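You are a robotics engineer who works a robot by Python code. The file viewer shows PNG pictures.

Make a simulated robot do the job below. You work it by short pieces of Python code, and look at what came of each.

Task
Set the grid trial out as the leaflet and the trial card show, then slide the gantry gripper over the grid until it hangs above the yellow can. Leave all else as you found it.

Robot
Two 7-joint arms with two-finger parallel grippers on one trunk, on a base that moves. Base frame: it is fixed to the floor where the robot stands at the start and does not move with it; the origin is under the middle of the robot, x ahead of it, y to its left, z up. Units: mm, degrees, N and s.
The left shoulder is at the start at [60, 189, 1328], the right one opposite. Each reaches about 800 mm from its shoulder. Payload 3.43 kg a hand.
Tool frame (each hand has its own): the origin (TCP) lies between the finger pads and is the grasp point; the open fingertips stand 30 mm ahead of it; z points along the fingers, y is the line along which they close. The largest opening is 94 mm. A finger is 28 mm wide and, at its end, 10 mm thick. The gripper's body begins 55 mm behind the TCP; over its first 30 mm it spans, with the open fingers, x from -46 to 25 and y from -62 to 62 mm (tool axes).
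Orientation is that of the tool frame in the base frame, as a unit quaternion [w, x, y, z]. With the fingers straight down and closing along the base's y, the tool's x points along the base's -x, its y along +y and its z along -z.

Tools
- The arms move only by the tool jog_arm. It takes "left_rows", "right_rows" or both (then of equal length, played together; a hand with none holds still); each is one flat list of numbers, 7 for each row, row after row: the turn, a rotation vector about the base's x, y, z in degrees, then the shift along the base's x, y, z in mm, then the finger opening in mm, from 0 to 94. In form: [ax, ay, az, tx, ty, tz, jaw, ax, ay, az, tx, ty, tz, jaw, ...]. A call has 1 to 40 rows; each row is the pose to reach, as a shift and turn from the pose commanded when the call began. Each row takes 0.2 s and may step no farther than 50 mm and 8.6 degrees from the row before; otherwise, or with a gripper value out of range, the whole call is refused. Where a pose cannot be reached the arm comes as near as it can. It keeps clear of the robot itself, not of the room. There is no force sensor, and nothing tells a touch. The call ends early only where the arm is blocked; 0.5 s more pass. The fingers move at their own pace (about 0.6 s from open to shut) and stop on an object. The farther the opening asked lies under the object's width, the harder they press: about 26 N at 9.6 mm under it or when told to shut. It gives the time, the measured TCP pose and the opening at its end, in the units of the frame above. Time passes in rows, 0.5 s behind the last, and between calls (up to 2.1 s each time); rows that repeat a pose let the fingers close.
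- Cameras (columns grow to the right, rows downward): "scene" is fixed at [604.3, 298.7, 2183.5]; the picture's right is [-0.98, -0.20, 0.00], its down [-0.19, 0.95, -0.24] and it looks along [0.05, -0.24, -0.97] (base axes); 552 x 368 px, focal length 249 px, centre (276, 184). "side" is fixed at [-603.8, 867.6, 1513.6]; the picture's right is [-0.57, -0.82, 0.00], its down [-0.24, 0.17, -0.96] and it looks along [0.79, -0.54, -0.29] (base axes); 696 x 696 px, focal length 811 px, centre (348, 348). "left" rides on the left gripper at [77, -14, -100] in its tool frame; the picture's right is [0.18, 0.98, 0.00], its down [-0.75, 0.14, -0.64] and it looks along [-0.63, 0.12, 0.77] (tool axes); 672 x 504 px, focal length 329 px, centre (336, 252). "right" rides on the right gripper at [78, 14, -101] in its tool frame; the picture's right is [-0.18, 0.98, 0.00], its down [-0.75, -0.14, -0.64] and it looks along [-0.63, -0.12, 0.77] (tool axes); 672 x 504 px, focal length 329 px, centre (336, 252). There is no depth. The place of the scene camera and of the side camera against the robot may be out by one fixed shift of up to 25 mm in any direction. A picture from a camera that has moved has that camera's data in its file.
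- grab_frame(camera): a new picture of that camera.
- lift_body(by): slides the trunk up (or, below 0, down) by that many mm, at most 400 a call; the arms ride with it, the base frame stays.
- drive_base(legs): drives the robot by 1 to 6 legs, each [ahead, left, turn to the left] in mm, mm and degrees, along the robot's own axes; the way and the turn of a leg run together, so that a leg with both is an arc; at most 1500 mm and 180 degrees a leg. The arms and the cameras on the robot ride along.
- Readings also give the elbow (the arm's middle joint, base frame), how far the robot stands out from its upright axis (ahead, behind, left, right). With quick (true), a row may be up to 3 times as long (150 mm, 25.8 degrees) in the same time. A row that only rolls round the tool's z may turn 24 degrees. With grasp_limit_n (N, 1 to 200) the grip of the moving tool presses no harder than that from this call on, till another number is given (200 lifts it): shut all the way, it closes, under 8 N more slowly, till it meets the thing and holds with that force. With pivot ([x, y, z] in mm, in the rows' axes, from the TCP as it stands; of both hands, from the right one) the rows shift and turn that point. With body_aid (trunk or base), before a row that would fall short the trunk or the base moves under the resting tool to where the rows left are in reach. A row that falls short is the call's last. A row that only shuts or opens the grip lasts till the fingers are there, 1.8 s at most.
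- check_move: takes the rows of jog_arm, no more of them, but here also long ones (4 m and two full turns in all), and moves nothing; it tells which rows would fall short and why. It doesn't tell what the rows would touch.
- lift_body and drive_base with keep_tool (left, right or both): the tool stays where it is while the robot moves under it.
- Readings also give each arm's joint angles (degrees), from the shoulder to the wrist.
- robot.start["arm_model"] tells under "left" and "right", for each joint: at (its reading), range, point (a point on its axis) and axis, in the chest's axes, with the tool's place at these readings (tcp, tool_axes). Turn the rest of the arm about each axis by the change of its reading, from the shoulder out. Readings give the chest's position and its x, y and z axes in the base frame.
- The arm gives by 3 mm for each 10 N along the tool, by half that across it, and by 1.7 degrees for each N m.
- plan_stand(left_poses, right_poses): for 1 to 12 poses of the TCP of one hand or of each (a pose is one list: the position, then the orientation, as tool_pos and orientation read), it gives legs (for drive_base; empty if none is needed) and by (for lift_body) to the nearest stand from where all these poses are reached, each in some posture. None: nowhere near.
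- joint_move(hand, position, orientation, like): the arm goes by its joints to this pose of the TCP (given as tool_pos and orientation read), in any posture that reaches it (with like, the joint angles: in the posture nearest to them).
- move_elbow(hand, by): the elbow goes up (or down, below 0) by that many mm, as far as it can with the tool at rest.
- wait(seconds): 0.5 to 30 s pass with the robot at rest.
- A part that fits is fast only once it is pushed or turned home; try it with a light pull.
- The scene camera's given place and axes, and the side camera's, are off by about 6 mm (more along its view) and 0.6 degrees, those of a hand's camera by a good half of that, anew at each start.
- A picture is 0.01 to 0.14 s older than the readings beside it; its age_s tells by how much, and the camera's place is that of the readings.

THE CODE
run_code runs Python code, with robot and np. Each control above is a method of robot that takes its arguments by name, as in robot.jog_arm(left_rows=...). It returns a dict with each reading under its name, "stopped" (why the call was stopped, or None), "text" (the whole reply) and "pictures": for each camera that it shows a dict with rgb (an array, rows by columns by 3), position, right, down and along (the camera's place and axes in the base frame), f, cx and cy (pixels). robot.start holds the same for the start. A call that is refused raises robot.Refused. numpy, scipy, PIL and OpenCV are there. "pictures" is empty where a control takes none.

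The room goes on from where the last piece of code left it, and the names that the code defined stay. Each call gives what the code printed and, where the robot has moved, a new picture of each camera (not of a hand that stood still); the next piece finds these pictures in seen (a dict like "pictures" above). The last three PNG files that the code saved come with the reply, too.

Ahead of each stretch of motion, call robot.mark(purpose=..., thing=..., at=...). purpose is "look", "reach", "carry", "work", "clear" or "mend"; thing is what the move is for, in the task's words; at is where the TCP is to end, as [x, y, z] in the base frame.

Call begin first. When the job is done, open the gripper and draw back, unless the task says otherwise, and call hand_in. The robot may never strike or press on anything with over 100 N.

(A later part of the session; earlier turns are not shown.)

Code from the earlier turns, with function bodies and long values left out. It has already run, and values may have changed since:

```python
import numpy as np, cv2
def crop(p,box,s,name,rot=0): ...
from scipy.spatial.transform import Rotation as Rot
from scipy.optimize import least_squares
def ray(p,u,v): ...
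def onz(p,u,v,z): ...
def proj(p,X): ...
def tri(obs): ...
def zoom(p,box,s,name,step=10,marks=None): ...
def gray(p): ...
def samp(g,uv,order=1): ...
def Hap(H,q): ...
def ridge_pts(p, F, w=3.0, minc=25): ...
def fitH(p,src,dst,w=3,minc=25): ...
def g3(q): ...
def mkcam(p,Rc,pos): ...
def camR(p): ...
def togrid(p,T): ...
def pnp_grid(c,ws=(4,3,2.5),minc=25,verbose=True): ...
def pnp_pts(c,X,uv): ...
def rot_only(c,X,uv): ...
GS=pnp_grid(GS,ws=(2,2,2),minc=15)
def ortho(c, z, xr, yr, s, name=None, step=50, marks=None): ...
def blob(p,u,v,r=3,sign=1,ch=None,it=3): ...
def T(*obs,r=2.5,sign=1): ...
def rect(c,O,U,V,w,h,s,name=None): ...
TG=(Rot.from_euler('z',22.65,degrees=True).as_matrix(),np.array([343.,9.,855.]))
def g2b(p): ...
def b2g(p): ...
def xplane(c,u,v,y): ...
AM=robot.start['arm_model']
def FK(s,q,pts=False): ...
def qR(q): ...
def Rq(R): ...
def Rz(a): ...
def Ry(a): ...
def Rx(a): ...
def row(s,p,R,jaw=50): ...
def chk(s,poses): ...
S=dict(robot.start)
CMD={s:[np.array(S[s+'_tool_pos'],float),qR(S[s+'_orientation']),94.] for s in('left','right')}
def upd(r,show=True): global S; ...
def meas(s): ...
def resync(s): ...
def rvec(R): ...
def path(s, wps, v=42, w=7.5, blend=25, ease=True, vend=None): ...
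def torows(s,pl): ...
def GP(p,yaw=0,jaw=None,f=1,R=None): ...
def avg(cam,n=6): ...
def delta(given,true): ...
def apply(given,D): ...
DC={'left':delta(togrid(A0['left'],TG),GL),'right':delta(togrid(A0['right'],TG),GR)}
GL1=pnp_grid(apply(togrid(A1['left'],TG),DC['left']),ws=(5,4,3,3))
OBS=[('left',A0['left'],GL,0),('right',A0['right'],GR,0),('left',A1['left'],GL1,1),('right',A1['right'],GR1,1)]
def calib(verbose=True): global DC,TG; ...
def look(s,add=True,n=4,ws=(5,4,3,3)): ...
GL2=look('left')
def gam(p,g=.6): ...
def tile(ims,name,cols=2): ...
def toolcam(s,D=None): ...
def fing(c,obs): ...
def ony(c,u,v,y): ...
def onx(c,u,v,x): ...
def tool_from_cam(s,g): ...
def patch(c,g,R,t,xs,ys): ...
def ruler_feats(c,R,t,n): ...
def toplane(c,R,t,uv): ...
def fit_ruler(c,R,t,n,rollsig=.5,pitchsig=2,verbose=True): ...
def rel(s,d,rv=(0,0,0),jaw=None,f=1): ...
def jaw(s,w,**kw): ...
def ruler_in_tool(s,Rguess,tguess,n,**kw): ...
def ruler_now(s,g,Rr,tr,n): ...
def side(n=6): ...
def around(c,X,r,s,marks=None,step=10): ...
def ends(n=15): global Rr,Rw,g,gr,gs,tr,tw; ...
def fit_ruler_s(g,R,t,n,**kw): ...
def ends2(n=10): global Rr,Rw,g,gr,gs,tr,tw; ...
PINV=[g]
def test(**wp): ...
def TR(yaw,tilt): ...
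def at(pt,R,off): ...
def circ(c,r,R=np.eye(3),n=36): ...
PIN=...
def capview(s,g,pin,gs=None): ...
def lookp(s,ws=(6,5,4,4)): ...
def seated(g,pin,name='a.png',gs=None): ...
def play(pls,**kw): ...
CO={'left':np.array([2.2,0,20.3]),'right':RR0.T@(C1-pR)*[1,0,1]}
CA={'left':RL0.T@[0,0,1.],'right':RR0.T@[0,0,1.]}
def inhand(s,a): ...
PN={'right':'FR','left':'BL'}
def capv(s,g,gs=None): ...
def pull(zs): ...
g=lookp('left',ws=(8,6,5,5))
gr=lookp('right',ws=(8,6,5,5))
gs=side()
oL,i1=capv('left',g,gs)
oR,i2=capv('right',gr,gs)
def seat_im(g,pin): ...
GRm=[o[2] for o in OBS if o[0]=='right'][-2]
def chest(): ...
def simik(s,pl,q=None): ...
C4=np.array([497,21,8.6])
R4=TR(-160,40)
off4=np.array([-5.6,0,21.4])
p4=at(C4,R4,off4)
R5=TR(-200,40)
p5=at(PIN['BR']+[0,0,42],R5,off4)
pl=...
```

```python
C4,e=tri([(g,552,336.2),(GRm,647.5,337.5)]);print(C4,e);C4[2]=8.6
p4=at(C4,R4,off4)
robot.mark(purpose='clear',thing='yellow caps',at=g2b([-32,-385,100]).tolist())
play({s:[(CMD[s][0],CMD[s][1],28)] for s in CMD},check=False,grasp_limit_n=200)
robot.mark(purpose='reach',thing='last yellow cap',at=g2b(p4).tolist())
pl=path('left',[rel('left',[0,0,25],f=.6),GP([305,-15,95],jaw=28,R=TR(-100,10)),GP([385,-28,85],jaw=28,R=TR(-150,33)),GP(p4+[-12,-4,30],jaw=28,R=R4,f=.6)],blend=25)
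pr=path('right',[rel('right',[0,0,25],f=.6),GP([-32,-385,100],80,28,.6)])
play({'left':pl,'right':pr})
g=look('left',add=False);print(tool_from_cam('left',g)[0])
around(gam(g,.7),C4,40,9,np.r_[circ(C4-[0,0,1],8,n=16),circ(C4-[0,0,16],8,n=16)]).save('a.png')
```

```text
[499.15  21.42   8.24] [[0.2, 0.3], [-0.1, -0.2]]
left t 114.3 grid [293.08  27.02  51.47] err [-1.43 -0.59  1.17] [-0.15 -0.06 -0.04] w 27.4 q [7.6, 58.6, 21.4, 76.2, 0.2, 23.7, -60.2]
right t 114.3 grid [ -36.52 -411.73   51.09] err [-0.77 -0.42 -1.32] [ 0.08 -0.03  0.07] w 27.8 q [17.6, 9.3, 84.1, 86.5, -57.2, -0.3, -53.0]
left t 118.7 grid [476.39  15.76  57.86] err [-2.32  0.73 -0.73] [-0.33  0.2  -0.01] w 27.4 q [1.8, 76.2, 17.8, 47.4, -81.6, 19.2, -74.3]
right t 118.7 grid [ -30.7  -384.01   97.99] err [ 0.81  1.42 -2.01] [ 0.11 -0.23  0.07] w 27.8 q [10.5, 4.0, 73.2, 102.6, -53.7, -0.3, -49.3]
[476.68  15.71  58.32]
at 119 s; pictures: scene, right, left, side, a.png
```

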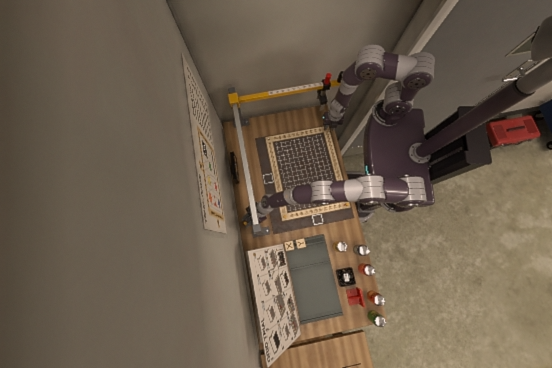

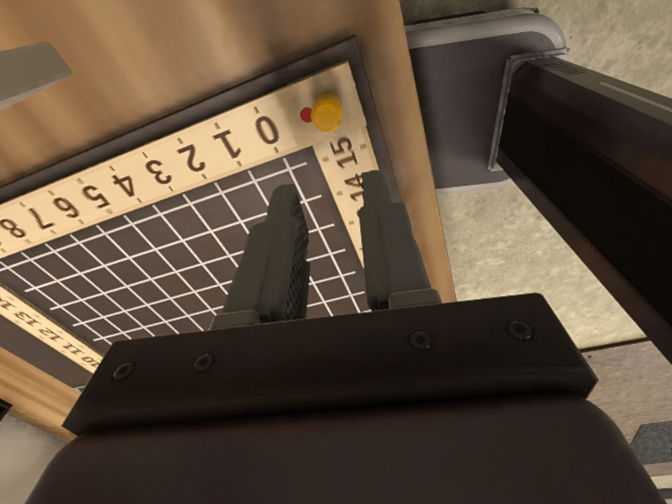

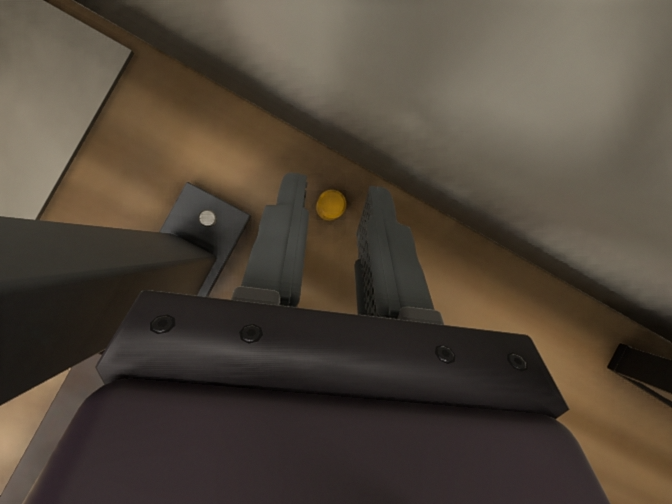

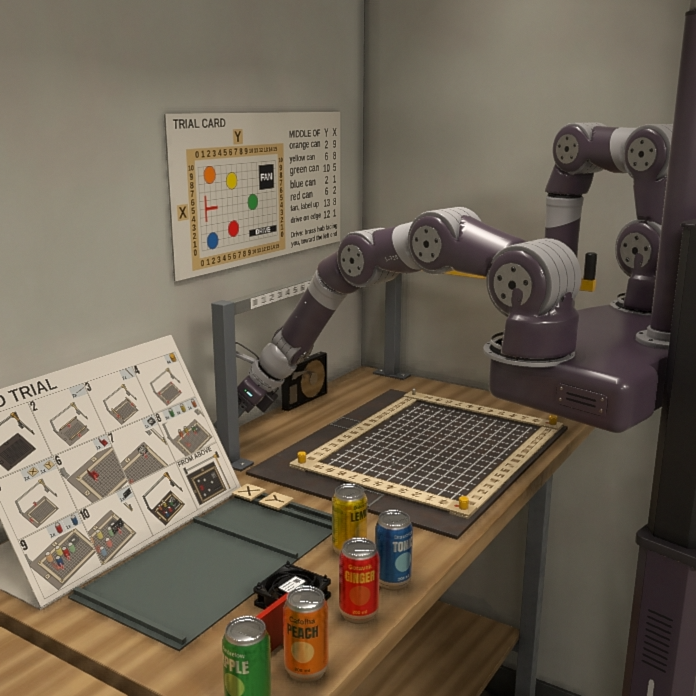

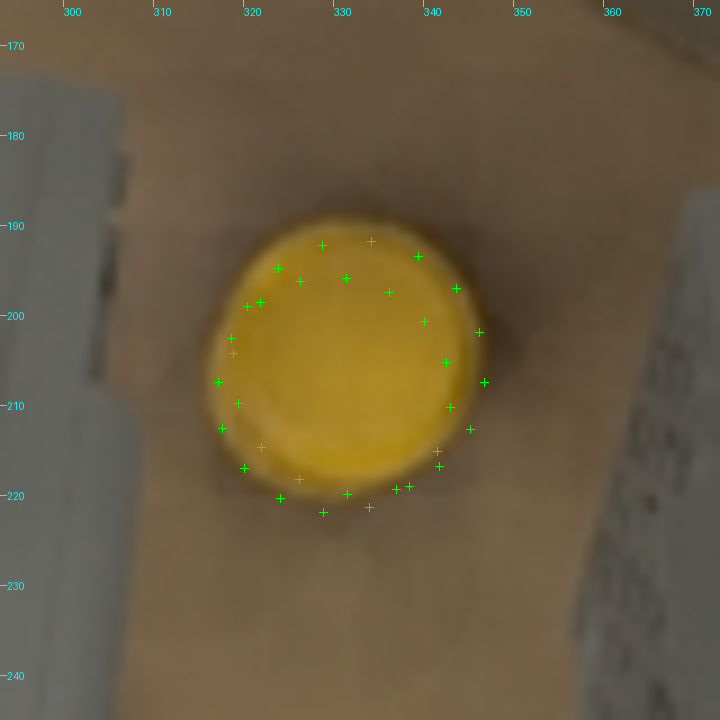

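```python
C4n=onz(g,*(proj(g,C4-[0,0,1])+[-.7,-2.3]),7.6)+[0,0,1];p,R=tool_from_cam('left',g);d=at(C4n,R4,off4)-p;print(C4n,d)
play({'left':path('left',[rel('left',d*[1,1,.55],f=.35),rel('left',d,f=.35)])})
g0=look('left',add=False);p0,R0=tool_from_cam('left',g0);print(p0,R0.T@(C4n-p0))
jaw('left',0)
g=look('left',add=False);p0,R0=tool_from_cam('left',g);print(p0,R0.T@(C4n-p0))
CO['left']=R0.T@(C4n-p0)*[1,0,1];CA['left']=R0.T@[0,0,1.]
tile([around(gam(g0,.7),C4n,35,9,np.r_[circ(C4n-[0,0,1],8,n=16),circ(C4n-[0,0,16],8,n=16)]),inhand('left',g)],'a.png')
```

```text
[500.1   22.38   8.6 ] [ 14.52   3.44 -29.73]
left t 120.6 grid [494.05  19.29  28.26] err [ 0.53  2.02 -0.6 ] [-0.4   0.17 -0.14] w 27.4 q [2.5, 89.9, 6.0, 41.8, -71.7, 19.6, -85.3]
[492.96  18.87  28.03] [-6.34 -0.89 20.  ]
left t 121.1 grid [493.64  19.35  28.16] err [ 0.13  1.92 -0.7 ] [-0.33  0.2  -0.01] w 15.2 q [2.5, 89.8, 6.1, 41.9, -71.7, 19.6, -85.3]
[492.53  18.93  27.92] [-5.97 -0.68 20.16]
at 121 s; pictures: scene, left, side, a.png
```

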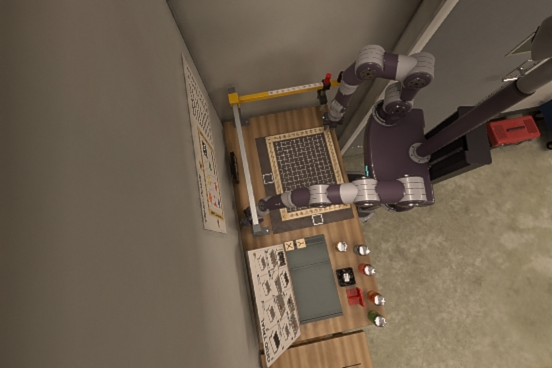

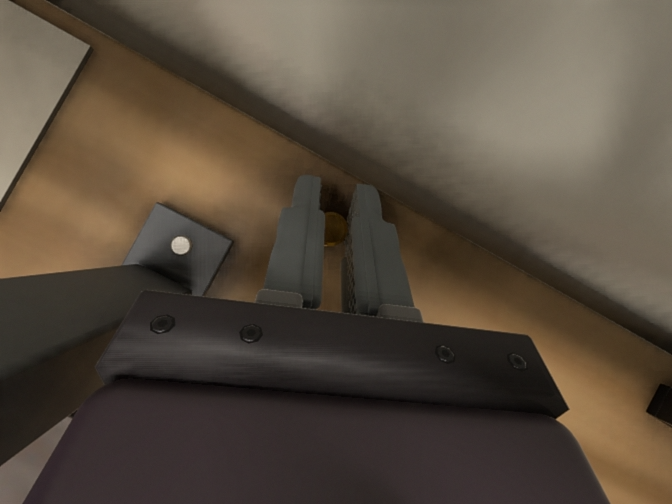

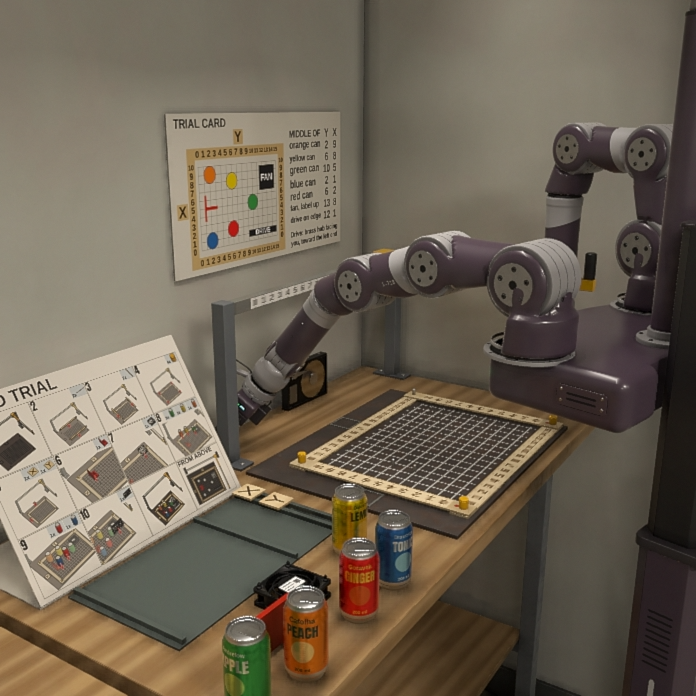

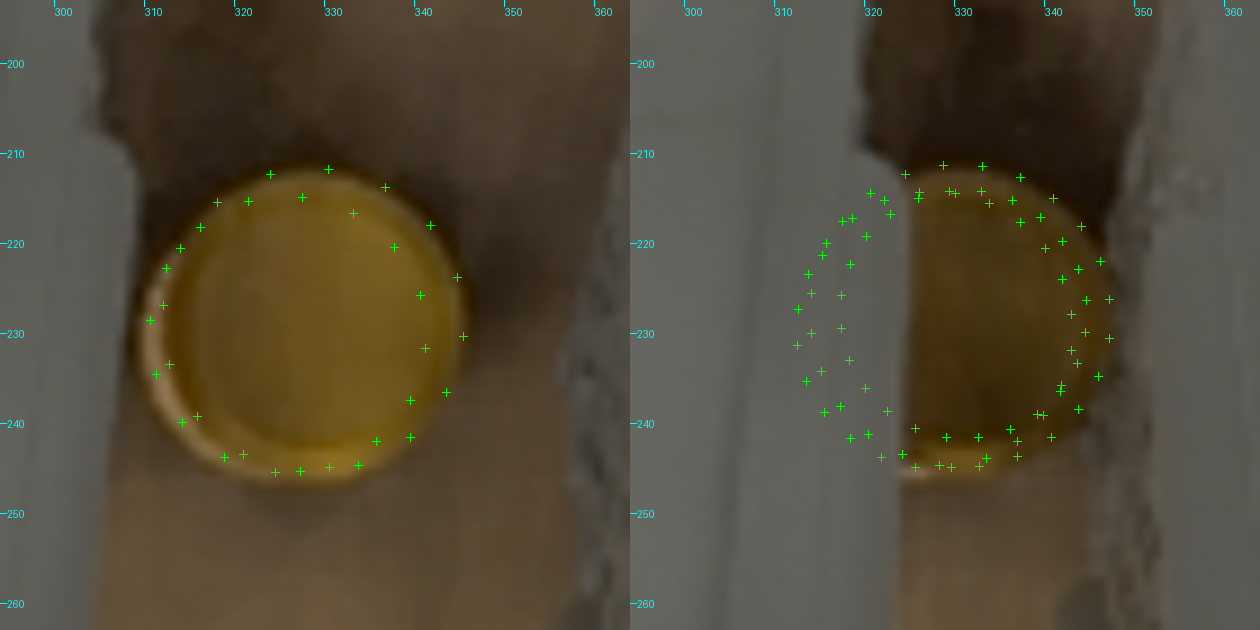

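```python
CO['left']+=[-.3,0,-.26];PN['left']='BR'
p5=at(PIN['BR']+[0,0,42],R5,CO['left'])
robot.mark(purpose='carry',thing='last yellow cap',at=g2b(p5-[0,0,18]).tolist())
play({'left':path('left',[rel('left',[-8,-3,22],f=.5),GP([440,-10,70],jaw=0,R=R4),GP([365,-130,80],jaw=0,R=TR(-172,40)),GP(p5+[3,25,12],jaw=0,R=R5),GP(p5+[0,0,1],jaw=0,R=R5,f=.5)],blend=28)})
g=look('left',ws=(8,6,5,5));gs=side();oL,i1=capv('left',g,gs);tile(i1,'a.png')
```

```text
left t 125.3 grid [ 286.42 -407.59   63.98] err [1.97 0.81 1.71] [0.13 0.13 0.13] w 15.2 q [-41.7, 82.5, 8.9, 45.6, -69.7, 22.6, -84.3]
pnp 7 0.003 0.008 [ 287.29 -392.06  198.68]
shift [-1.31  0.36 -0.69] [-0.11  0.04 -0.02]
left tool [ 285.16 -407.03   63.47] bottom [ 292.69 -409.81   28.19] off [0.89 0.49] ax [-0.19  0.08 57.3 ]
at 125 s; pictures: scene, left, side, a.png
```

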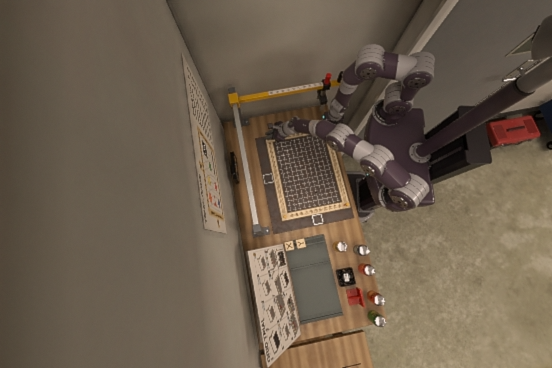

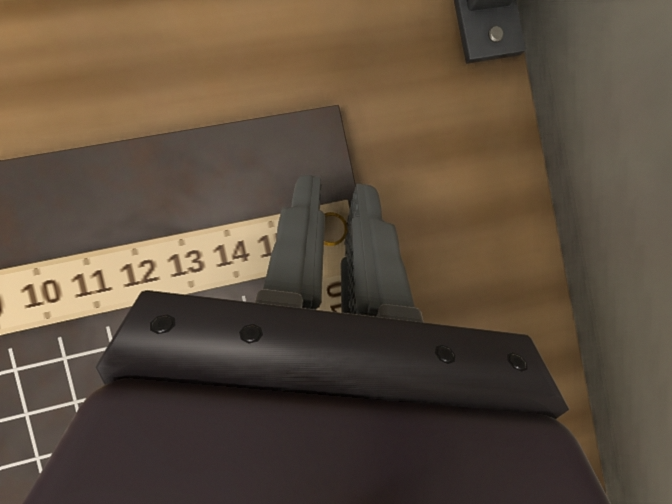

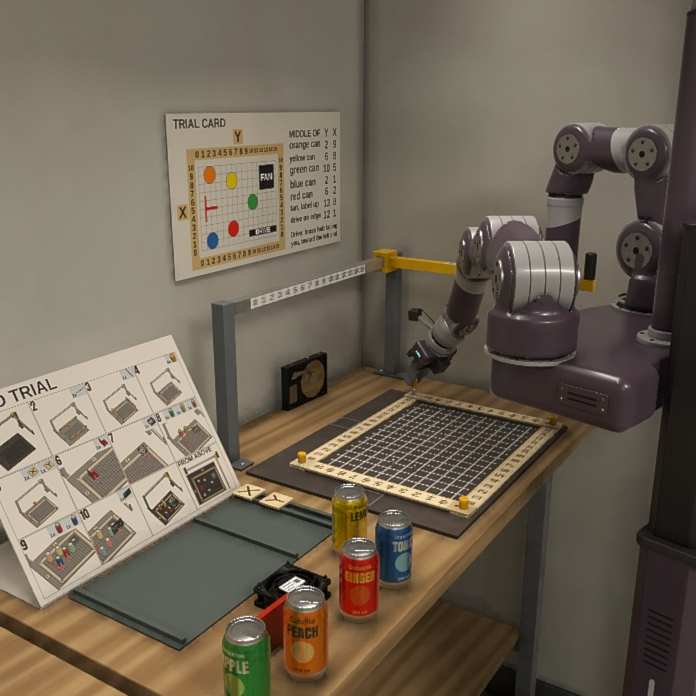

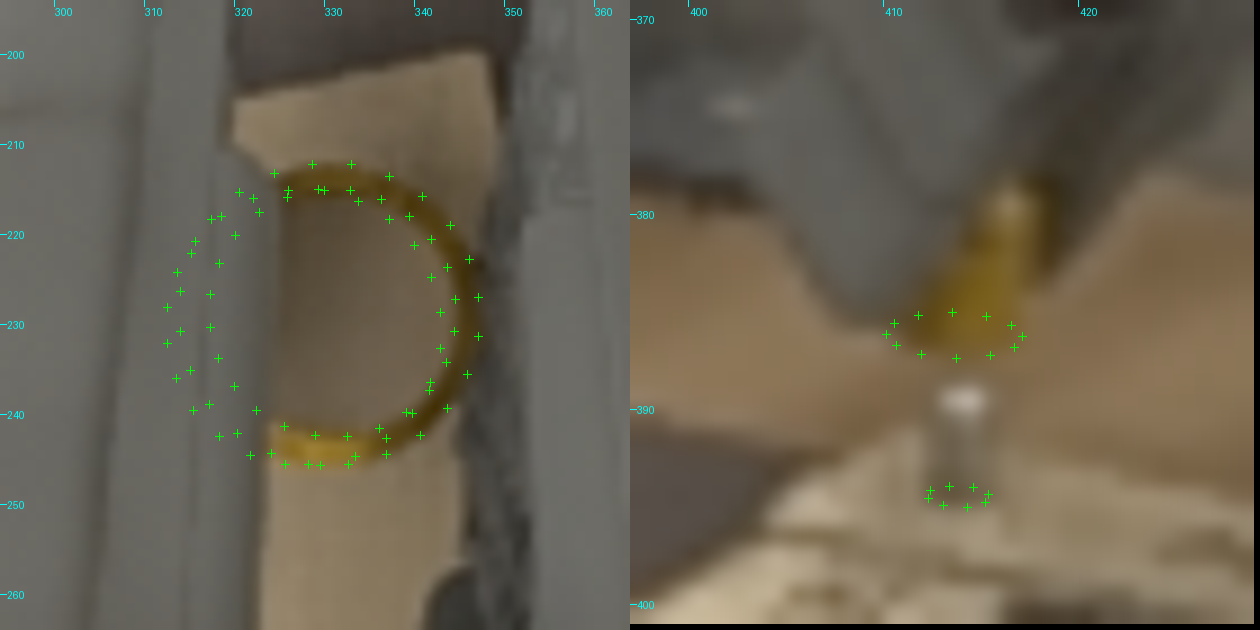

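```python
OBS.pop()
RUL=[(np.eye(3),np.array([291.7,-190.3,4.]),15),(np.eye(3),np.array([-37.7,-190.3,4.]),15),(Rz(90),np.array([126.8,29.4,8.]),10),(Rz(90),np.array([126.8,-410.2,8.]),10)]
def loc(s,a=None,verbose=True):
    a=avg(s,4) if a is None else a
    c0=apply(togrid(a,TG),DC[s]);c=c0;R0=camR(c0);p0=c0['position'];x=np.zeros(6)
    def mk(x): return mkcam(c0,Rot.from_rotvec(np.radians(x[:3])).as_matrix()@R0,p0+x[3:])
    for w in(7,5,4):
        Rg_=ridge_pts(c,lambda q:proj(c,g3(q)) if (g3(q)-c['position'])@c['along']>20 else np.array([-99.,-99.]),w,20)
        X=[];U=[]
        for R,t,n in RUL:
            F,_=ruler_feats(c,R,t,n)
            for f in F:
                P_=R@[f[0]*12.2,f[1],0]+t
                if (P_-c['position'])@c['along']>20 and np.linalg.norm(P_-c['position'])<330: X.append(P_);U.append(f[2:])
        X=np.array(X).reshape(-1,3);U=np.array(U).reshape(-1,2)
        def res(x):
            cc=mk(x);o=[x[:3]/.1,x[3:]/1.,((proj(cc,X)-U)/.4).ravel()]
            if len(Rg_): o.append(((proj(cc,g3(Rg_[:,:2]))-Rg_[:,3:5])*Rg_[:,5:7]).sum(1)/.08)
            return np.concatenate(o)
        so=least_squares(res,x,loss='soft_l1');x=so.x;c=mk(x)
    if verbose: print('loc',s,len(Rg_),len(X),'shift',x[3:],x[:3],'med',np.median(abs(so.fun[6:])).round(2) if len(so.fun)>6 else None)
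    return c
g=loc('left');oL,i1=capv('left',g,gs)
```

```text
loc left 7 9 shift [-1.41 -0.11 -0.71] [-0.03  0.03 -0.06] med 0.27
left tool [ 285.07 -407.32   63.43] bottom [ 292.6  -410.06   28.15] off [0.8  0.24] ax [-0.2  0.  57.3]
at 125 s; pictures: none, as the robot has not moved
```

```python
robot.mark(purpose='work',thing='last yellow cap',at=g2b(p5-[0,0,18]).tolist())
play({'left':path('left',[rel('left',[-.6,-.3,-3],f=.08),rel('left',[-.6,-.3,-8],f=.1)])})
g=loc('left');gs=side();oL,i1=capv('left',g,gs);tile(i1,'a.png')
```

```text
left t 126.5 grid [ 283.89 -407.93   56.28] err [0.2  0.02 2.01] [-0.04 -0.02 -0.05] w 15.2 q [-41.9, 83.8, 9.1, 44.3, -70.5, 22.7, -83.3]
loc left 10 10 shift [-1.54 -0.63  0.6 ] [0.01 0.   0.04] med 0.27
left tool [ 283.07 -407.9    56.06] bottom [ 290.73 -410.68   20.81] off [-1.07 -0.38] ax [-0.4   0.08 57.3 ]
at 126 s; pictures: scene, left, side, a.png
```

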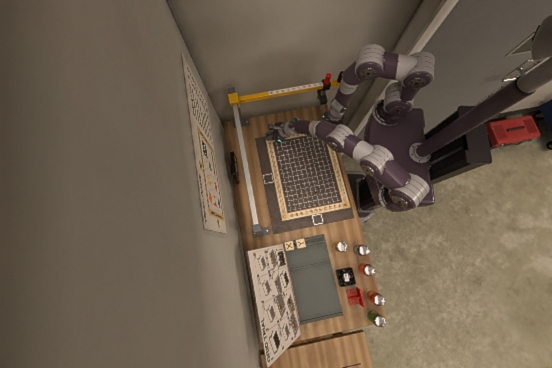

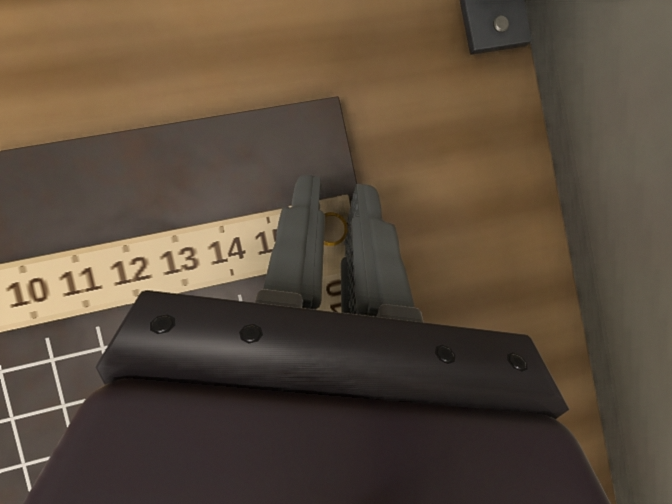

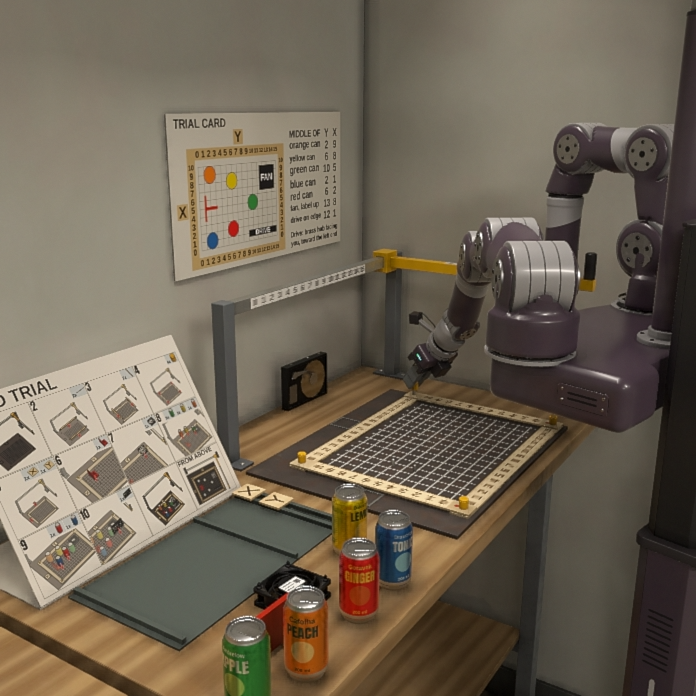

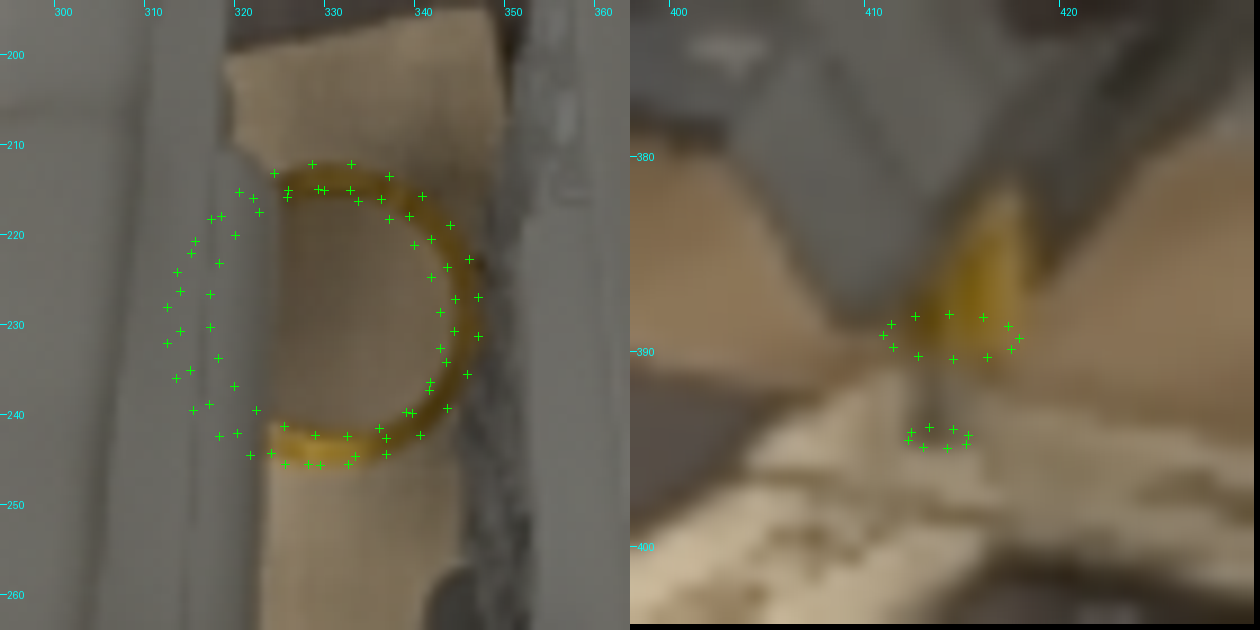

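```python
play({'left':path('left',[rel('left',[.9,.3,-2],f=.05),rel('left',[.9,.3,-12.8],f=.12),rel('left',[1.6,0,-16.3],f=.06)])})
g=loc('left');gs=side();oL,i1=capv('left',g,gs);tile(i1,'a.png')
```

```text
left t 128.2 grid [ 286.15 -408.23   43.98] err [ 0.93 -0.01  6.01] [-0.04 -0.24 -0.06] w 15.2 q [-41.9, 88.3, 6.4, 41.4, -68.4, 23.2, -85.7]
loc left 7 8 shift [-0.35 -1.11  0.47] [-0.04  0.   -0.03] med 0.36
left tool [ 284.44 -408.07   43.73] bottom [ 292.17 -410.85    8.5 ] off [ 0.37 -0.55] ax [-0.51  0.1  57.3 ]
at 128 s; pictures: scene, left, side, a.png
```

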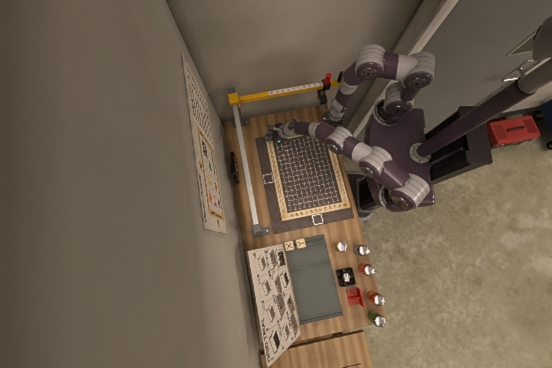

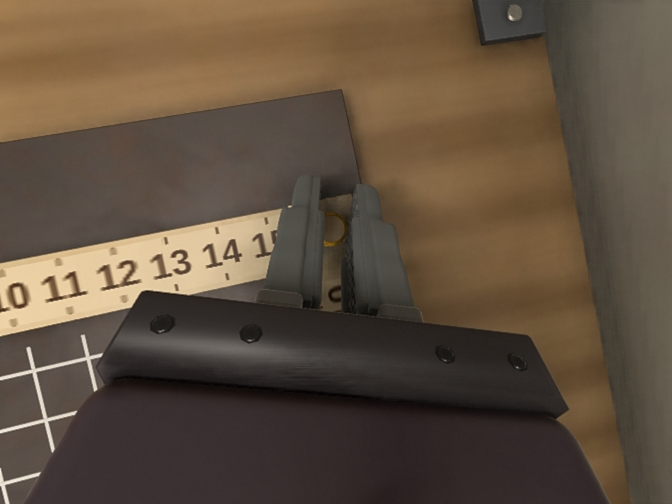

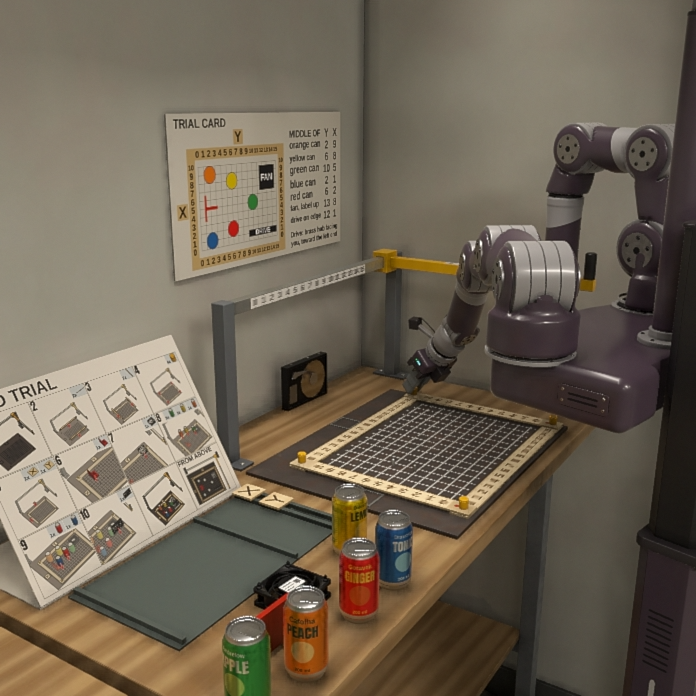

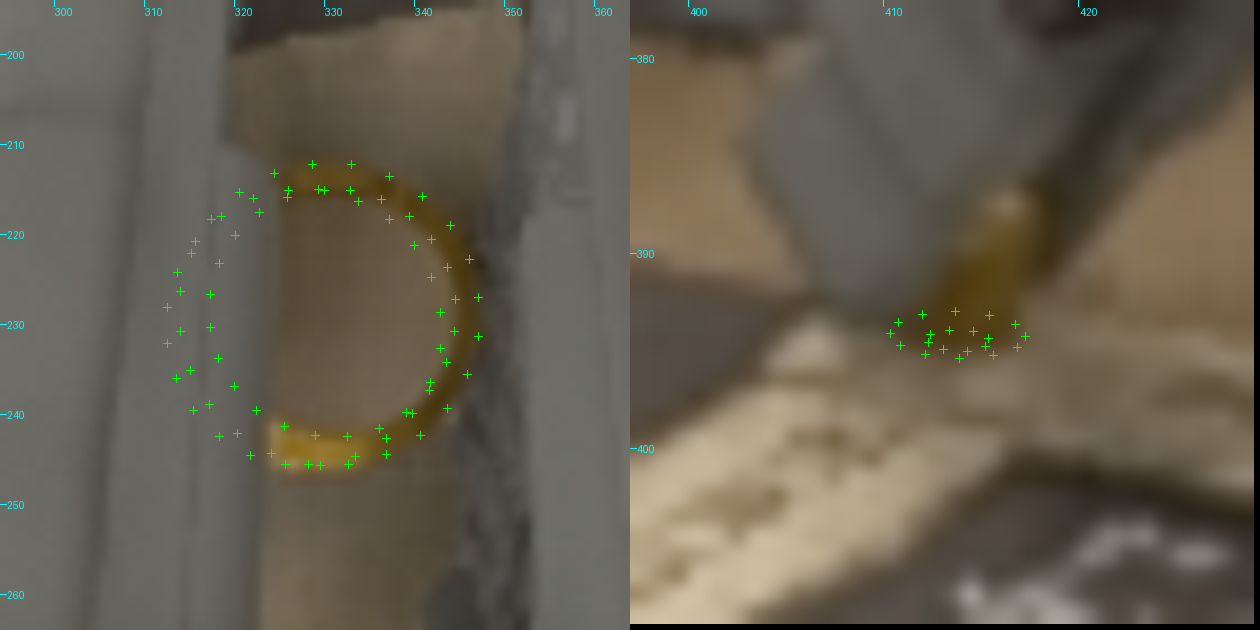

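```python
gs_pressed=gs
p,R,_=CMD['left'];b=TG[0]@np.array([-.7,.3,0])
play({'left':[(p+b*min(1,z/4)+[0,0,z],R,0) for z in(2,3.5,4,4,5,6.5,8,9.5,10)]},grasp_limit_n=2)
g=loc('left');gs=side();oL,i1=capv('left',g,gs)
pin=PIN['BR'];mk_=np.r_[circ(pin+[0,0,24],8,n=10),circ(pin+[0,0,8],8,n=10)]
tile([i1[0],seat_im(g,pin),around(gam(gs_pressed,.7),pin+[0,0,16],14,22,mk_),around(gam(gs,.7),pin+[0,0,16],14,22,mk_)],'a.png')
```

```text
left t 130.1 grid [ 284.99 -407.64   49.18] err [0.39 0.09 1.21] [0.02 0.12 0.09] w 15.8 q [-41.9, 85.7, 8.1, 43.1, -69.7, 22.9, -84.1]
loc left 7 9 shift [-0.4  -0.71 -0.32] [-0.02  0.01 -0.02] med 0.35
left tool [ 283.5  -407.75   48.23] bottom [ 291.06 -410.49   12.96] off [-0.74 -0.19] ax [-0.24  0.05 57.3 ]
at 130 s; pictures: scene, left, side, a.png
```

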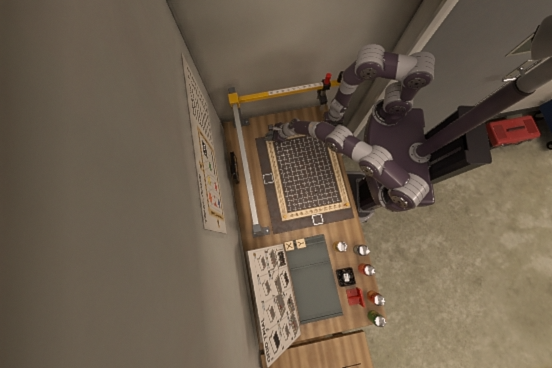

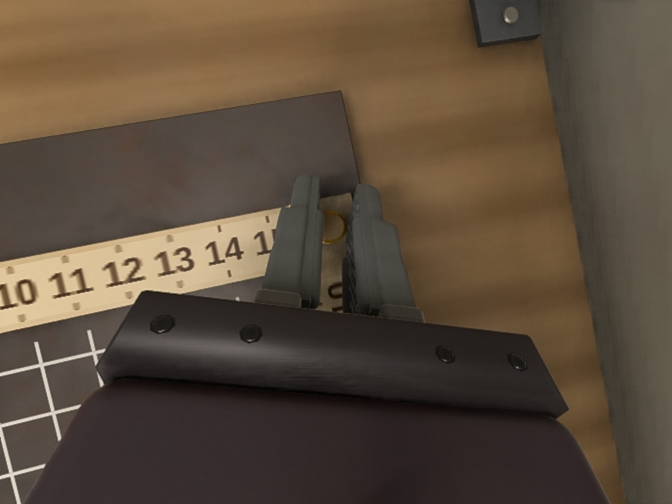

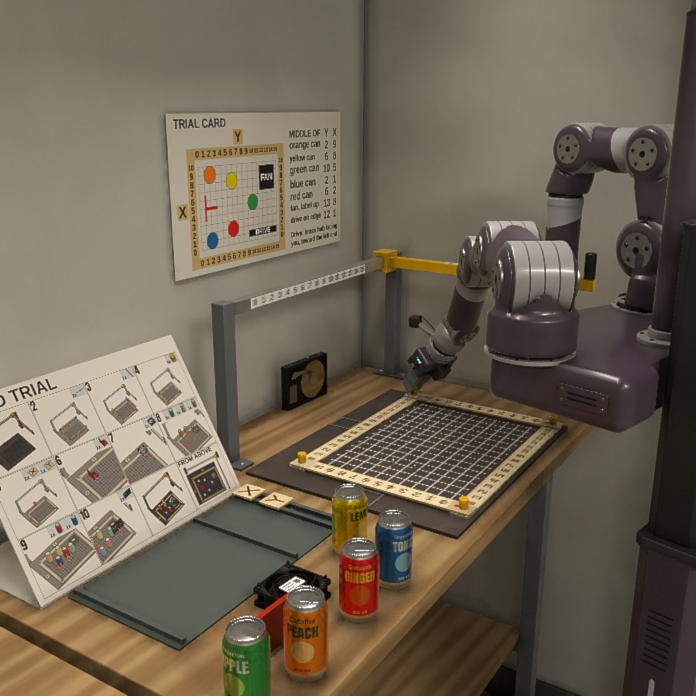

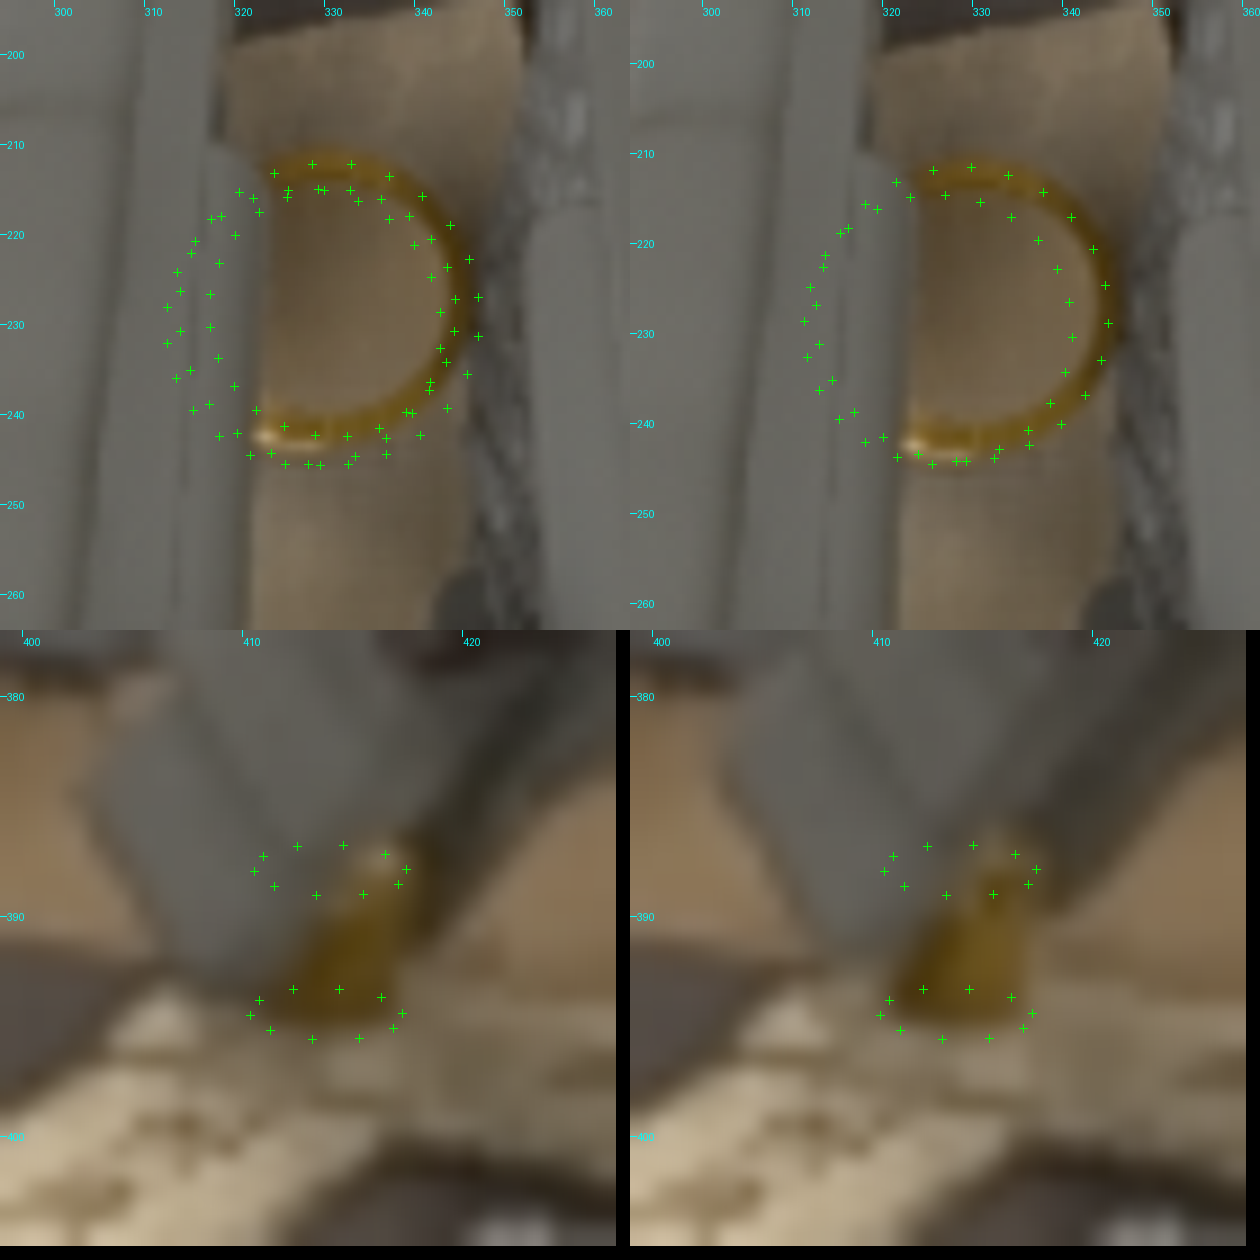

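```python
tile([ortho(GL1,7.6,(205,345),(135,215),6,None,10),ortho(GS,7.6,(205,345),(135,215),6,None,10),ortho(PINV[0],0,(90,165),(35,110),6,None,10),ortho(GL2,0,(300,375),(-230,-150),6,None,10)],'a.png',4)
```

```text
at 130 s; pictures: a.png
```

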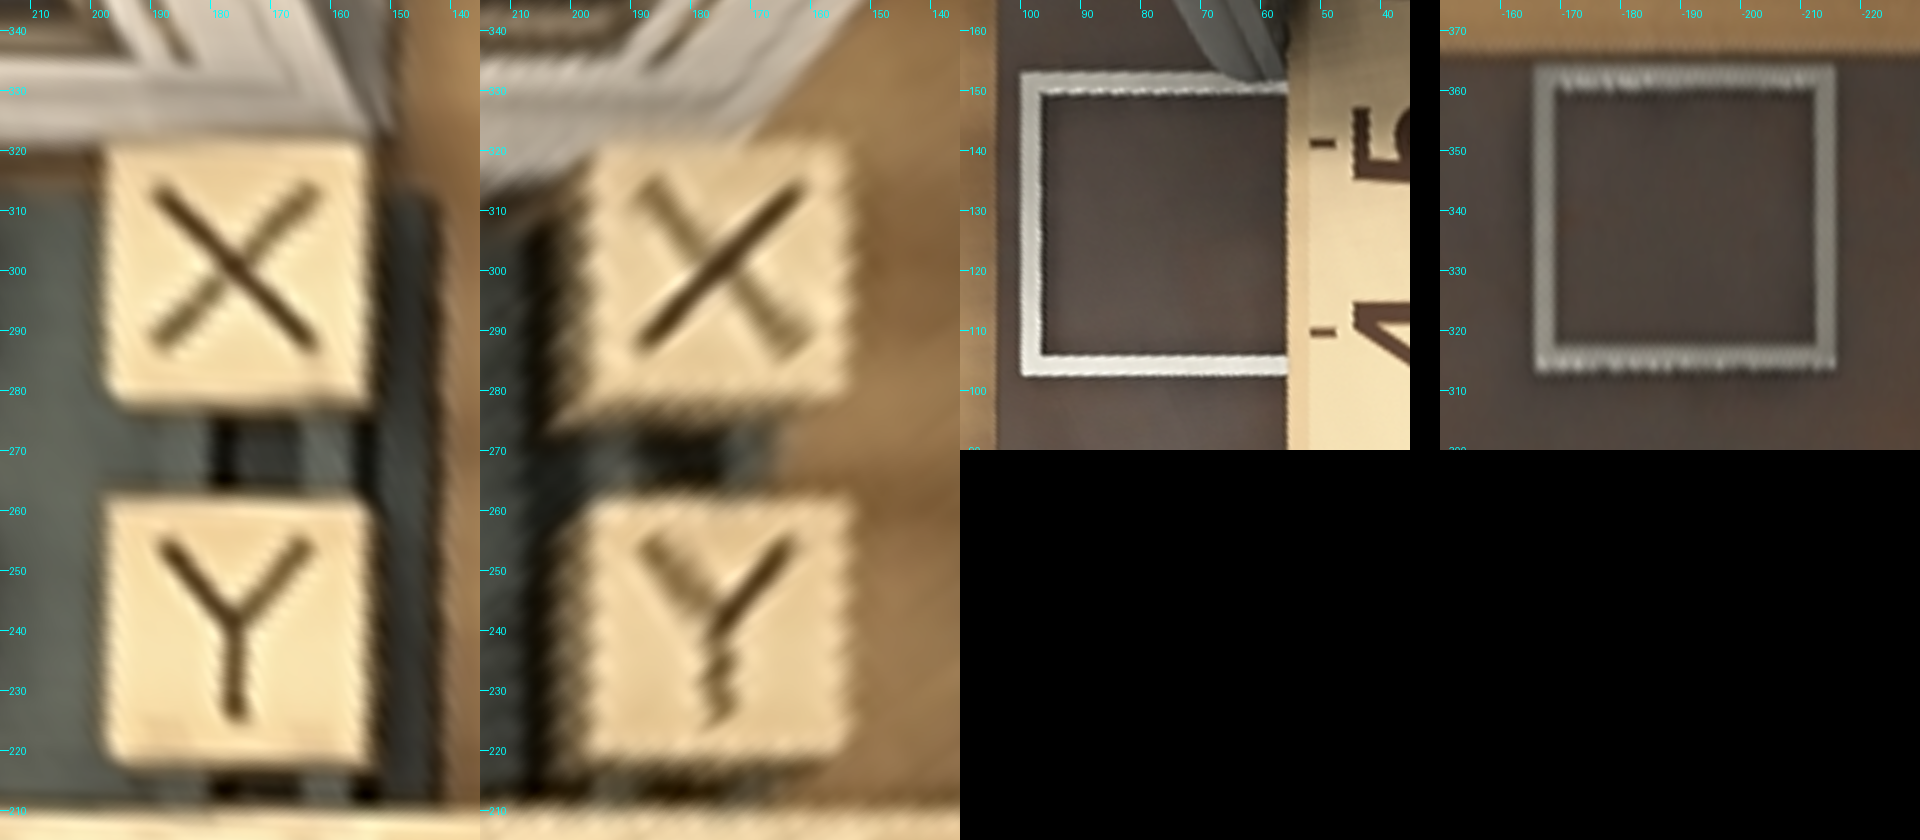

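```python
def sq(c,h,z): return np.array([[c[0]+a*h,c[1]+b*h,z] for a in(-1,1) for b in(-1,1)])
c_=PINV[1];zoom(c_,(375,90,520,230),8,'b.png',10,proj(c_,np.r_[sq((127,74.4),25,2),sq((127,74.4),22,2),sq((127,74.4),22,0)]))
TX=np.array([300.7,175.7,7.6]);TY=np.array([240.7,175.7,7.6])
robot.mark(purpose='clear',thing='last yellow cap',at=g2b([275,-390,85]).tolist())
jaw('left',28,grasp_limit_n=200)
robot.mark(purpose='reach',thing='X tile',at=g2b(TX+[0,0,28]).tolist())
play({'left':path('left',[rel('left',[-4,2,25],f=.6),GP([270,-300,105],jaw=40,R=TR(-175,30)),GP([265,-80,110],jaw=48,R=TR(-125,10)),GP([285,110,90],-92,48),GP(TX+[0,0,58],-90,48,.6)],blend=28)})
g=loc('left');print(tool_from_cam('left',g)[0])
ortho(g,7.6,(205,345),(135,215),7,'a.png',10,marks=np.r_[sq(TX,21,0),sq(TY,21,0)])
```

```text
left t 130.7 grid [ 285.25 -407.53   50.38] err [0.59 0.29 2.41] [ 0.06  0.12 -0.02] w 28.0 q [-41.9, 85.9, 7.6, 43.2, -69.0, 23.0, -84.8]
left t 136.3 grid [301.92 176.52  67.46] err [0.81 1.23 1.86] [-0.07  0.32 -0.26] w 48.0 q [26.4, 61.0, 14.7, 76.4, -0.4, 27.9, -103.7]
loc left 56 2 shift [0.19 0.75 0.62] [-0.01 -0.    0.11] med 0.2
[300.27 176.12  67.13]
at 136 s; pictures: scene, left, side, b.png, a.png
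```

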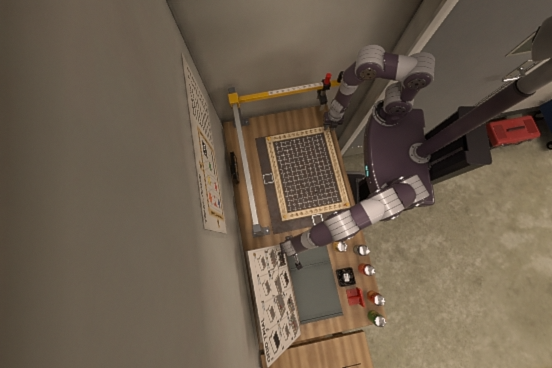

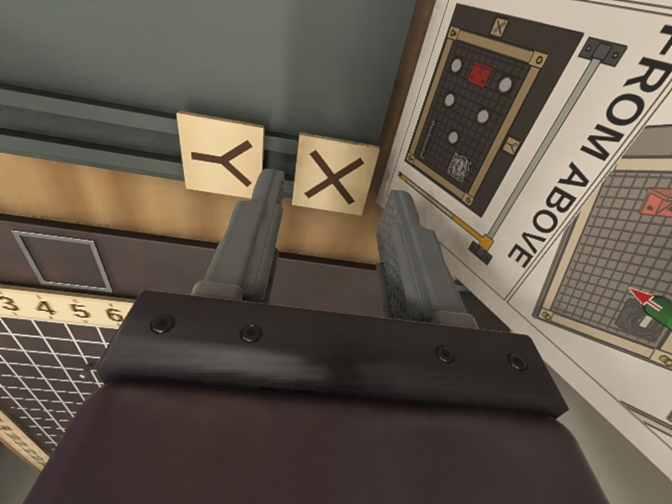

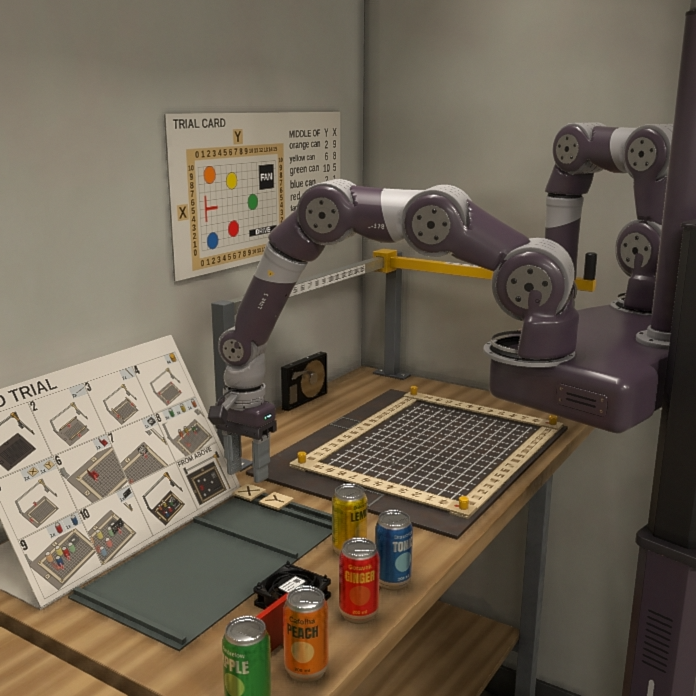

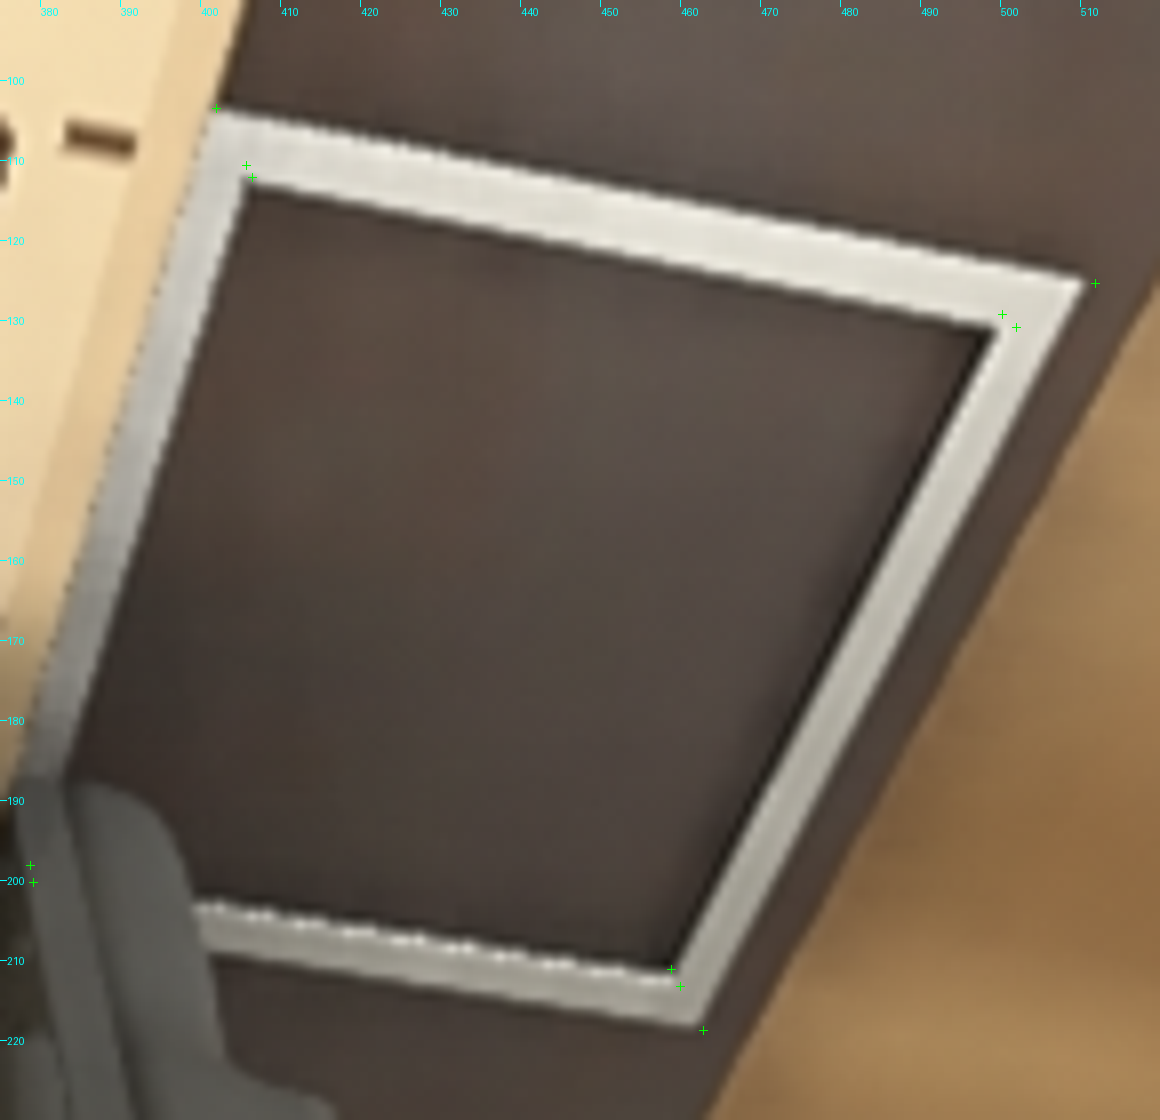

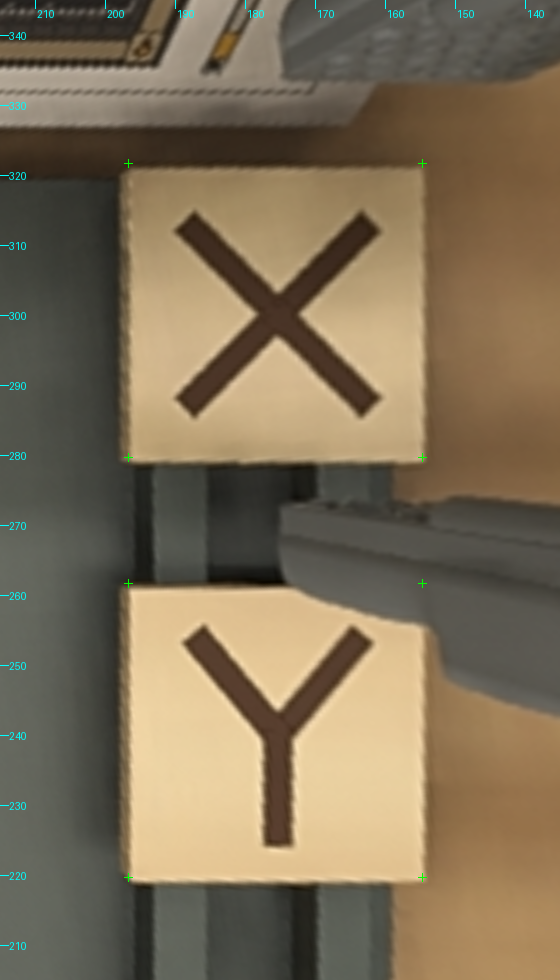

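```python
TX=np.array([300.1,175.4,7.6]);TY=np.array([240.1,175.4,7.6]);GTOP=g
p,R=tool_from_cam('left',g);d=TX+[-.2,0,28]-p;rv=-rvec(R@TR(-90,0).T);print(d,rv)
play({'left':path('left',[rel('left',d*[1,1,.5],rv,jaw=48,f=.3),rel('left',d,rv,jaw=48,f=.25)])})
g=loc('left');p,R=tool_from_cam('left',g);print(p,R.T@(TX-p))
ortho(g,7.6,(255,345),(135,215),8,'a.png',10,marks=np.r_[sq(TX,21,0),[TX]])
```

```text
[ -0.37  -0.72 -31.53] [-0.17 -0.22  0.11]
left t 137.7 grid [300.86 175.55  35.86] err [0.27 0.73 1.79] [0.1  0.12 0.14] w 48.0 q [26.4, 65.7, 15.3, 73.2, 0.1, 25.5, -103.6]
loc left 42 3 shift [-0.52 -0.16 -0.5 ] [-0.04 -0.    0.12] med 0.2
[299.4  175.2   35.35] [ 0.15  0.59 27.75]
at 138 s; pictures: scene, left, side, a.png
```

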